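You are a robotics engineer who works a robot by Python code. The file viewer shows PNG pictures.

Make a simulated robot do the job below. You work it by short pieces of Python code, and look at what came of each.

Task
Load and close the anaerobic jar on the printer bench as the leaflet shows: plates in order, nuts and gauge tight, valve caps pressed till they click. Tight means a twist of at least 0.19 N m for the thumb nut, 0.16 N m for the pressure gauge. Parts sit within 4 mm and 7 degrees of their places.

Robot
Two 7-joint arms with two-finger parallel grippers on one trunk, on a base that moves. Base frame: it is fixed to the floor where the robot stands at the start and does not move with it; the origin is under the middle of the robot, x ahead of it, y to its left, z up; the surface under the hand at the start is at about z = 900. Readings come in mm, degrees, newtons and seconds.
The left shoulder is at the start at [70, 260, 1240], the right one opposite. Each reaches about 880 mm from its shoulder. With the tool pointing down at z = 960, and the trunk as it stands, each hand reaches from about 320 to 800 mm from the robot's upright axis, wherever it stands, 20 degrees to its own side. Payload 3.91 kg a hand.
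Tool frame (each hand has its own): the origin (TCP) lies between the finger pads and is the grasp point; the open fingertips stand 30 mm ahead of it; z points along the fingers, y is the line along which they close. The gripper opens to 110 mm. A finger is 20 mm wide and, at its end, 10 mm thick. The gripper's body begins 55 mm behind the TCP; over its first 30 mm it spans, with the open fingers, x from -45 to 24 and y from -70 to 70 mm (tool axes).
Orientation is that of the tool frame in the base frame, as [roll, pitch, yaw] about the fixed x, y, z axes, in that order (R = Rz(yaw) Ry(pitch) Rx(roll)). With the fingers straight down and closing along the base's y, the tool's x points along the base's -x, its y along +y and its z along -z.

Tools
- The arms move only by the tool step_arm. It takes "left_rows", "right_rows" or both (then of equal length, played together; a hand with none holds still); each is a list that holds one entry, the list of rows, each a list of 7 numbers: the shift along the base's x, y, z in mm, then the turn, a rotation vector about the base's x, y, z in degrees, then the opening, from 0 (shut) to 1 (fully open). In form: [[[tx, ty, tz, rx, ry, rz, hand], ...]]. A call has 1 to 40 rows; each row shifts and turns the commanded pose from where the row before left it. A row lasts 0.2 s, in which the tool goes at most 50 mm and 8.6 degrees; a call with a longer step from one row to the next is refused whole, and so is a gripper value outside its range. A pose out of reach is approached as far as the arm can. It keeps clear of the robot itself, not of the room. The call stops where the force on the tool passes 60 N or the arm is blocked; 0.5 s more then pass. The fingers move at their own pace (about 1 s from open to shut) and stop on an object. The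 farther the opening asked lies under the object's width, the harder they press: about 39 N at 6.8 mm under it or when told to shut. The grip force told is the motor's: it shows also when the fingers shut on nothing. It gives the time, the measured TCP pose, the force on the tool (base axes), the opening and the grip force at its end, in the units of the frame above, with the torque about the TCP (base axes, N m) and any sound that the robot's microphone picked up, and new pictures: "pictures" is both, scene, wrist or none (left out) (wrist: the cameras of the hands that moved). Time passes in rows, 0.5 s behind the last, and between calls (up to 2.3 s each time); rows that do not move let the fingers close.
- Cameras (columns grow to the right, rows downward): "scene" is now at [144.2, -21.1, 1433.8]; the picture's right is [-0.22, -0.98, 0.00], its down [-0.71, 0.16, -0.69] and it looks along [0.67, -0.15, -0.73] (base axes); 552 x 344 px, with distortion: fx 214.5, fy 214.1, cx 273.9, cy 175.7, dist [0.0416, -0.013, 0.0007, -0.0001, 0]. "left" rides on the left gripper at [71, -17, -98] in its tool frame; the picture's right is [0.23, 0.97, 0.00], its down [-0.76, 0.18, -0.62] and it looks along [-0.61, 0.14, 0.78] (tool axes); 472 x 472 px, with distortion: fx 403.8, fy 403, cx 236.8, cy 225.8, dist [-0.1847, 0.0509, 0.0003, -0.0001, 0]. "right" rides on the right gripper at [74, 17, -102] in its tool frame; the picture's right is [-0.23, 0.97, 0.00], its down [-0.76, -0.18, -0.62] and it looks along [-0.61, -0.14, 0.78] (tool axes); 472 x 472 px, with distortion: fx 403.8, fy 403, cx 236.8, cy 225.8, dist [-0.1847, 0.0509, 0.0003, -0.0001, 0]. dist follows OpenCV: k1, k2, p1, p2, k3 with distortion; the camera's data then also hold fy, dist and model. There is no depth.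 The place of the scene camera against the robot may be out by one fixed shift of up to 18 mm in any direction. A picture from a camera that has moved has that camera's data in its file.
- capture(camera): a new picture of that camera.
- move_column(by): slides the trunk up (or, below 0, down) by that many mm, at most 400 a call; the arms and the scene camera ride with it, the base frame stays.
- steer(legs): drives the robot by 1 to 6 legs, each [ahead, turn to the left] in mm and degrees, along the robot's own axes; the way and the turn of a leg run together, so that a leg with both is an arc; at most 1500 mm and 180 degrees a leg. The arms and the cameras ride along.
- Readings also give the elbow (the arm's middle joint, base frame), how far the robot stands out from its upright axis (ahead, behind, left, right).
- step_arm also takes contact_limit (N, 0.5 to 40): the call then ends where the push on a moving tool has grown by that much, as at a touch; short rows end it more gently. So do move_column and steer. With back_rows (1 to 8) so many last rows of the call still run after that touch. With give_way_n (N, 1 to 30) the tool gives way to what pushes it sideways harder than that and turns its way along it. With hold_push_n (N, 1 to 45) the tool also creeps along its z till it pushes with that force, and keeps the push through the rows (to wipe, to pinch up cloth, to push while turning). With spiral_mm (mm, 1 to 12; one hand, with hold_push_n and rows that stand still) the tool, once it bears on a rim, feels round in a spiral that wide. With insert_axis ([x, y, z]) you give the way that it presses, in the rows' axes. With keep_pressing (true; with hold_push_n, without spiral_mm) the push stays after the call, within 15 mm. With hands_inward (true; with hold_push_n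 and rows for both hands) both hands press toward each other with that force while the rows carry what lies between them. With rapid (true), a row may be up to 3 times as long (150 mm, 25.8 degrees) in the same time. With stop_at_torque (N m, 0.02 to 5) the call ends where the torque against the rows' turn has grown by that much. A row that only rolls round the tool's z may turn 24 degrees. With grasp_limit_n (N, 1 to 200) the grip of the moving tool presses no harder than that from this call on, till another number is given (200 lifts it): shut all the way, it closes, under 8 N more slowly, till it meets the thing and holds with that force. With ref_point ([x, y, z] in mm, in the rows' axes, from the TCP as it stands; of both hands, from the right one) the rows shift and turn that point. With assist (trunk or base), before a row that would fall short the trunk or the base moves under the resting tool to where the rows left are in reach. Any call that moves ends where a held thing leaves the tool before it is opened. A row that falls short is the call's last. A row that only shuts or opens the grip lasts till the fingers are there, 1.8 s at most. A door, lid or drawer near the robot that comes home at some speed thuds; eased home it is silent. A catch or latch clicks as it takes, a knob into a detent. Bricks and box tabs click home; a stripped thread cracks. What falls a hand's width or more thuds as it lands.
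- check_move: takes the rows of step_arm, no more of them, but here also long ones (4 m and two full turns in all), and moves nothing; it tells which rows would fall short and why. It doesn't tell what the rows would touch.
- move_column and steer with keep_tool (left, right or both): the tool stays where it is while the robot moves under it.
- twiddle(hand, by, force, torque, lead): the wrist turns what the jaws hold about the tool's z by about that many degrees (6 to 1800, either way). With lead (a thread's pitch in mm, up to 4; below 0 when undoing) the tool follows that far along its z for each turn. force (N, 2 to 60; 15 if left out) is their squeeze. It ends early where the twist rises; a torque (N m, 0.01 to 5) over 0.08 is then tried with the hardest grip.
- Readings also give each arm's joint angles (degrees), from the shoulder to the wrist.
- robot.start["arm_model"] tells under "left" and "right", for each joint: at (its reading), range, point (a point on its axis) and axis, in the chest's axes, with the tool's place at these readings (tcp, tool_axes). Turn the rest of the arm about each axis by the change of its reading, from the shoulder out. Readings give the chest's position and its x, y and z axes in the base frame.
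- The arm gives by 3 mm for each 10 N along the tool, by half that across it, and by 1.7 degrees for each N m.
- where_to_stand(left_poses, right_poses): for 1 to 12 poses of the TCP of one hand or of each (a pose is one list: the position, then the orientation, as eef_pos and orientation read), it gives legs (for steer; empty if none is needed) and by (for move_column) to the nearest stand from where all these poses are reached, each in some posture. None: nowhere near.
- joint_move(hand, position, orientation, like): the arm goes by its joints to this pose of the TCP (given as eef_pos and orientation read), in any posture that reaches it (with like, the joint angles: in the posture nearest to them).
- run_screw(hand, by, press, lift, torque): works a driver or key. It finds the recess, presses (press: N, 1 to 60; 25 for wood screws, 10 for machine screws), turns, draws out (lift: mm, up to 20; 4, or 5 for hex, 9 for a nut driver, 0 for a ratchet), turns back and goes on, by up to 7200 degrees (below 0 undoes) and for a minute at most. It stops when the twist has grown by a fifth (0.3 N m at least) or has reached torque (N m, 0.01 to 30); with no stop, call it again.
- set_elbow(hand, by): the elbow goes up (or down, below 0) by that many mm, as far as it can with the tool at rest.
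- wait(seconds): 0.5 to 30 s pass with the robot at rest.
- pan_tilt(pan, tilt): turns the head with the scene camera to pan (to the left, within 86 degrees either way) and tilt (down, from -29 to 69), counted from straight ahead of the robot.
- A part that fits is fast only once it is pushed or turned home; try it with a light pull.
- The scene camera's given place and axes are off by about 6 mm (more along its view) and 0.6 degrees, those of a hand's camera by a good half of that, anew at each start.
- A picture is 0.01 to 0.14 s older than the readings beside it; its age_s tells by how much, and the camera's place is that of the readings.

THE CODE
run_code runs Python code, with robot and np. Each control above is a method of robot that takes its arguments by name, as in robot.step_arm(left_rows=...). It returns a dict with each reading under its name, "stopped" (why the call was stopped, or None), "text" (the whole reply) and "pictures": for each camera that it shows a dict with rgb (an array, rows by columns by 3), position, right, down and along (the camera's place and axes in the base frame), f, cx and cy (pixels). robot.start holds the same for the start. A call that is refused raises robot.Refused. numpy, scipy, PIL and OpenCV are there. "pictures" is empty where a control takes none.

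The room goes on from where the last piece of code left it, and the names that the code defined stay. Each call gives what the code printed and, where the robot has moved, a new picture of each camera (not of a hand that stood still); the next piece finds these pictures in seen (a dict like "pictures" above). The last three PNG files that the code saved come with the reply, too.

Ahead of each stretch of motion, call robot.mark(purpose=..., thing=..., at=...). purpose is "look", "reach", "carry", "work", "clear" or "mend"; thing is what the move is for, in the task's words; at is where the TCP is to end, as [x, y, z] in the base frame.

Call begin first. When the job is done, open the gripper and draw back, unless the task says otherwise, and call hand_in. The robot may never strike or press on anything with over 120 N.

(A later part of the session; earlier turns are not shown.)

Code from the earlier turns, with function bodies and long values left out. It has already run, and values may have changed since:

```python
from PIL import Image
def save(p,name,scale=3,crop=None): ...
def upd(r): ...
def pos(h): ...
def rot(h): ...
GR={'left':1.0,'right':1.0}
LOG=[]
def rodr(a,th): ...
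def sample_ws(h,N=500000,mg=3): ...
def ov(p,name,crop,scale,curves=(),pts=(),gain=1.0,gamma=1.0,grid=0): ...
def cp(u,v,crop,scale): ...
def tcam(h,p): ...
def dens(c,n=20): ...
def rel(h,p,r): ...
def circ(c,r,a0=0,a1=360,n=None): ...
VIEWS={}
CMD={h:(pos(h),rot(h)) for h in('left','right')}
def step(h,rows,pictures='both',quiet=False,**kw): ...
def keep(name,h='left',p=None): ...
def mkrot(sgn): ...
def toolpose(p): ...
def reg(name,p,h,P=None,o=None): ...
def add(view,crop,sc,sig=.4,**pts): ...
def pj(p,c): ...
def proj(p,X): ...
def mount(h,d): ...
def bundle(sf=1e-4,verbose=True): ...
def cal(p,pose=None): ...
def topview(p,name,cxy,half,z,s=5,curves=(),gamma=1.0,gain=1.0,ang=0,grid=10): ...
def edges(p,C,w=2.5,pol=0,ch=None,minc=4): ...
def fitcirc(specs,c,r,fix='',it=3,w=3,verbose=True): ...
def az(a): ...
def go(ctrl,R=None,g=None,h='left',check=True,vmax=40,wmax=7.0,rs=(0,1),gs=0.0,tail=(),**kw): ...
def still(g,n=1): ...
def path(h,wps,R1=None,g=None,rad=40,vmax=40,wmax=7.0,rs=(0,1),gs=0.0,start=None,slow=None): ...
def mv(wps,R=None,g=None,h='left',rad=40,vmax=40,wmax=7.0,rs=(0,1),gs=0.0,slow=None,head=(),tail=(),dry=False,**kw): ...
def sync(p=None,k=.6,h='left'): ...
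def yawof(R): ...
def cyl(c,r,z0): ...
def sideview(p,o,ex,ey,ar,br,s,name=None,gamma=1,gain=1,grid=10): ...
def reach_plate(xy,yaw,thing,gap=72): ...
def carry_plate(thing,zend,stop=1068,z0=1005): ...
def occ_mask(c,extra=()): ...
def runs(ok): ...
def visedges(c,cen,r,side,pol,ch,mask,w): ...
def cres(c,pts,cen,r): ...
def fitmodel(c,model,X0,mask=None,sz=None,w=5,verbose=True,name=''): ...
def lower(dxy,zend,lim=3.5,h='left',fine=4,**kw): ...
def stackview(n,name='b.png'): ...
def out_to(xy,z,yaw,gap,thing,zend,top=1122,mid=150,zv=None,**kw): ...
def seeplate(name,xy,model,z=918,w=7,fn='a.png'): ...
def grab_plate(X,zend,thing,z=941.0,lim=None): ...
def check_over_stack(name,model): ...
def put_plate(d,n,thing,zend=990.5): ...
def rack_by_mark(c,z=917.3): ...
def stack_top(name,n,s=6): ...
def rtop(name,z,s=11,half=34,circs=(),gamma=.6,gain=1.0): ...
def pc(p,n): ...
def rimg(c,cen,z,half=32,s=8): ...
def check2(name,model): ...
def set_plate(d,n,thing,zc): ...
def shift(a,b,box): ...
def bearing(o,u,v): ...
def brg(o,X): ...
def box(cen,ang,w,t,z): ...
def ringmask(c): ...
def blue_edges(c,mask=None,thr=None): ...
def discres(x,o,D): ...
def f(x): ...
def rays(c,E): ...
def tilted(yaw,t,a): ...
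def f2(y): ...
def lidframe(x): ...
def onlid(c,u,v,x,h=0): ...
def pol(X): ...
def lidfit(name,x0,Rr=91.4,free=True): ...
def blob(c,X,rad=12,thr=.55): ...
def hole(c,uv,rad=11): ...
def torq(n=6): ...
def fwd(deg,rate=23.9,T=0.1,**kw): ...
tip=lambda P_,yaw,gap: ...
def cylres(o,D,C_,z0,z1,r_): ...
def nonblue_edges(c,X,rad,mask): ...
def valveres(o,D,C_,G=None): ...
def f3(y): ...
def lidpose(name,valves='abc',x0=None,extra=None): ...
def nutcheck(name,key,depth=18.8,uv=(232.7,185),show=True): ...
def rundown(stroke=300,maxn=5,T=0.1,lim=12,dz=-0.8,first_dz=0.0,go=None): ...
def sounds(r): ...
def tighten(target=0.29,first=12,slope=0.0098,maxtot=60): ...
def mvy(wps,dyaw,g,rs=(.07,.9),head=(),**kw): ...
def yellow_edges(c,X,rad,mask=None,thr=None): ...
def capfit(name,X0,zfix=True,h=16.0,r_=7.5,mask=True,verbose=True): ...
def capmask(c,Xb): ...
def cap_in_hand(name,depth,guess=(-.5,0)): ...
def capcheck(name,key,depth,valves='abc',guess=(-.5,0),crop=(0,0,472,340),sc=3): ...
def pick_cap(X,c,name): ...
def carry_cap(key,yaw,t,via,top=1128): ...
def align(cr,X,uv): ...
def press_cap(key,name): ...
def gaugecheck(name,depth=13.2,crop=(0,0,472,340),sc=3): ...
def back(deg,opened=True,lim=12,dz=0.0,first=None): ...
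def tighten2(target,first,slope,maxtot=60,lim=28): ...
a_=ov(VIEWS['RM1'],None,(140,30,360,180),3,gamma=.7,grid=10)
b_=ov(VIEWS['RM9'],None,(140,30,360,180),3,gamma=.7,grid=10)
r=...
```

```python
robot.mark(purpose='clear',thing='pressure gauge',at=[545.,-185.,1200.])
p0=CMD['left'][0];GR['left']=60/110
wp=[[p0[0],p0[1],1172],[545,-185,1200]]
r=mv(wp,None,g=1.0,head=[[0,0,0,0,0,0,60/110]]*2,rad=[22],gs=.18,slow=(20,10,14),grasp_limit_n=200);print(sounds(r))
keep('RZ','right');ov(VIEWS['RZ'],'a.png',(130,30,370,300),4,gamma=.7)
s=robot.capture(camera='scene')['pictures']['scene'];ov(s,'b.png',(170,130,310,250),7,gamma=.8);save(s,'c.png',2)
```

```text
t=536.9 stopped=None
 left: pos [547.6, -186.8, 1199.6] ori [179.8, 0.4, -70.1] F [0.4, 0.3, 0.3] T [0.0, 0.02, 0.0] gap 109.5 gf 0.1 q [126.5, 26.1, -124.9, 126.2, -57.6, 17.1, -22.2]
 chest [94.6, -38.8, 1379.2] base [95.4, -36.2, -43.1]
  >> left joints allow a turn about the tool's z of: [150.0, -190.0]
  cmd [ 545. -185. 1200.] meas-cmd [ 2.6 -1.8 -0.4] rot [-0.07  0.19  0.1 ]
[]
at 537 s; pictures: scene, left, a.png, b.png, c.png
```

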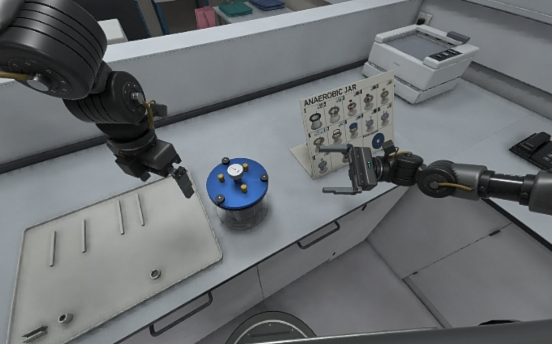

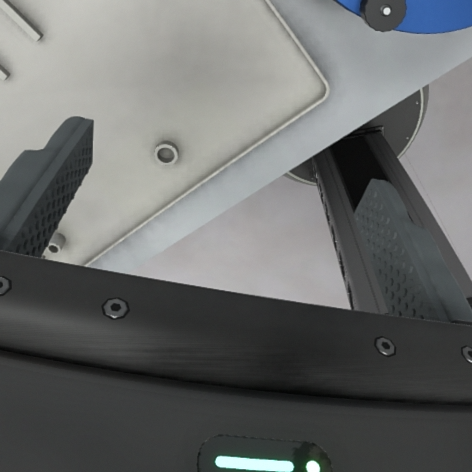

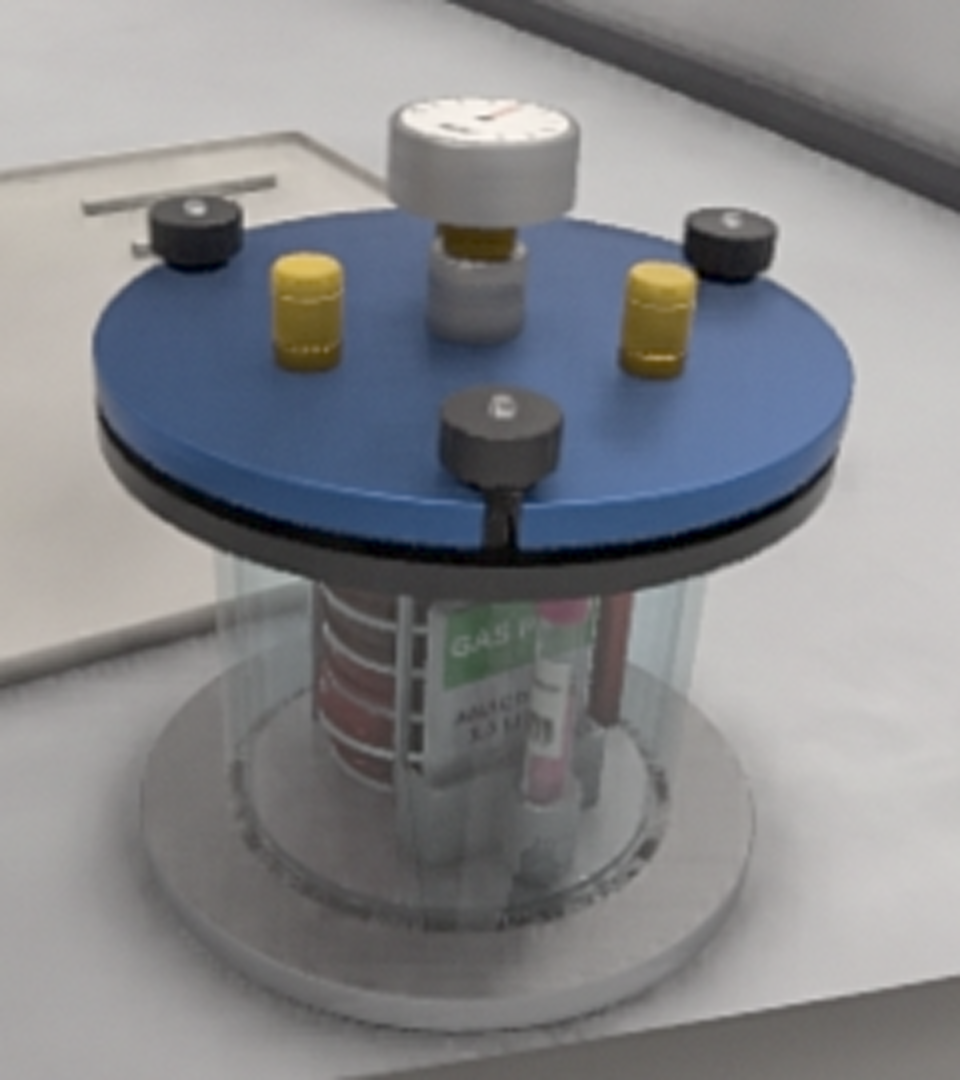

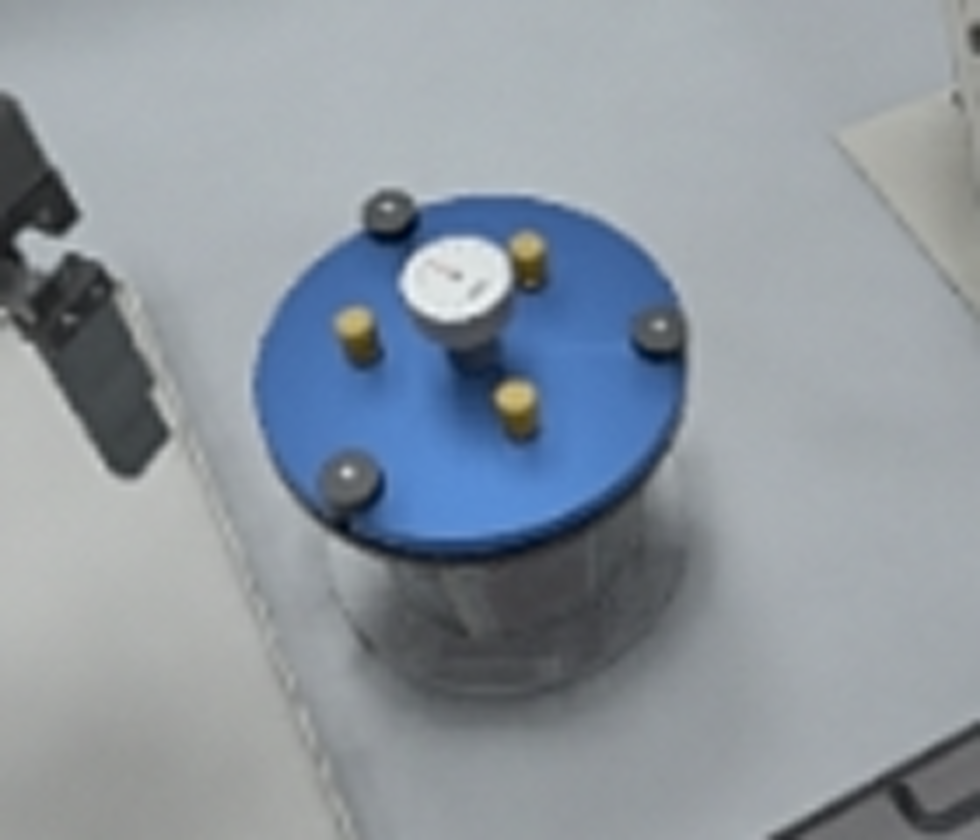

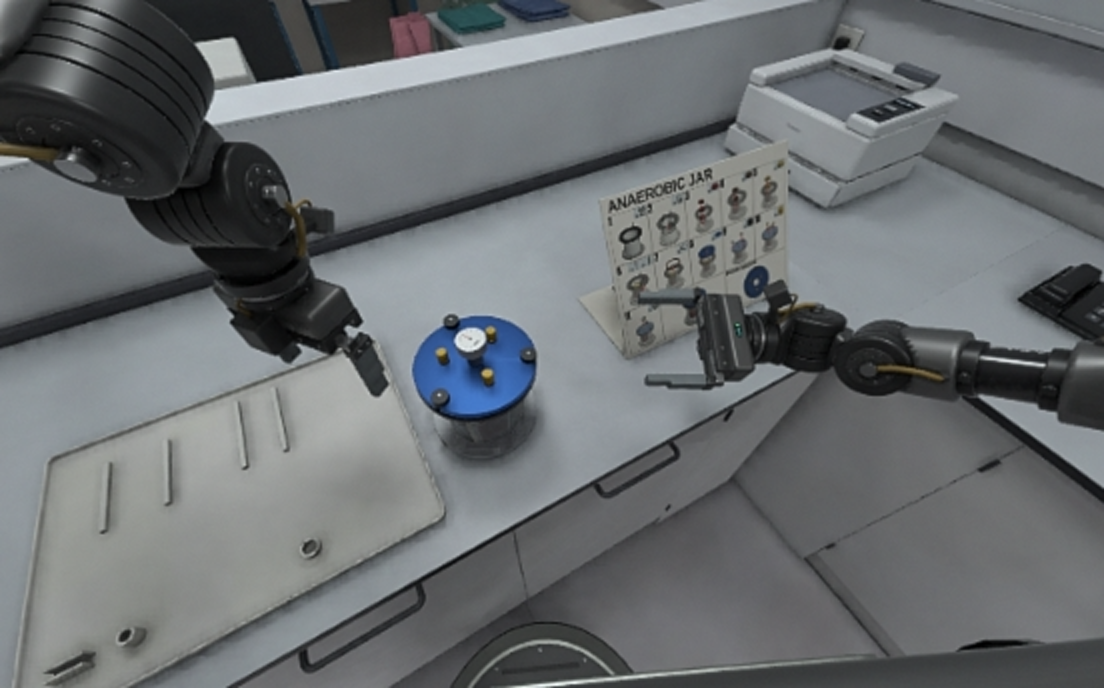

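```python
a_=ov(VIEWS['RG8'],None,(185,165,315,260),5,gamma=.7,grid=10);b_=ov(VIEWS['RZ'],None,(185,165,315,260),5,gamma=.6,grid=10);Image.fromarray(np.hstack([a_,b_])).save('a.png')
print(sorted({l for q_ in LOG for l in q_['text'].split('\n') if 'heard' in l}), sum('heard: snap' in q_['text'] for q_ in LOG))
```

```text
['heard: snap'] 3
at 537 s; pictures: a.png
```

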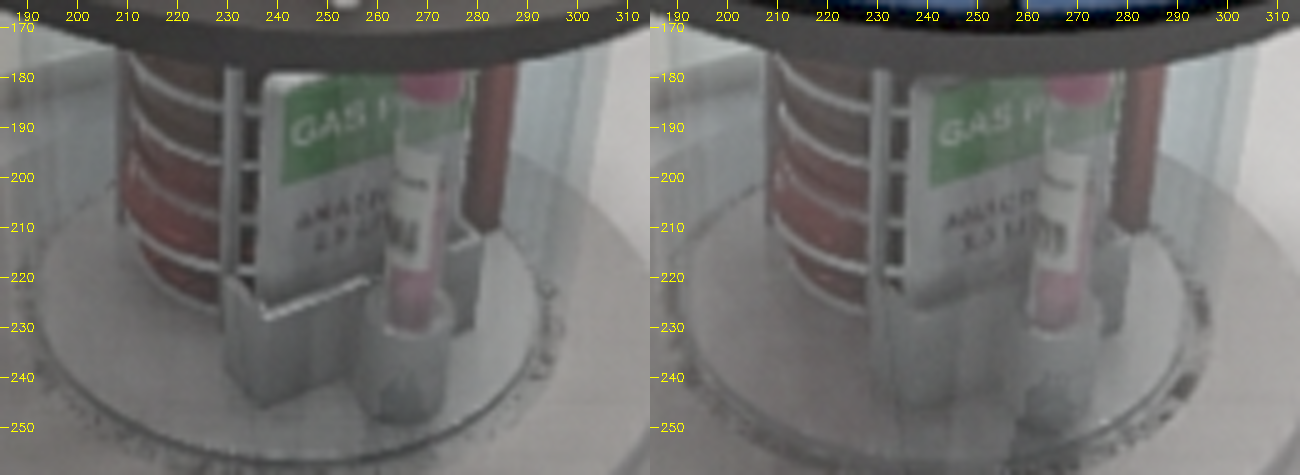

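Request:
hand_in()

```text
Handed in.
```

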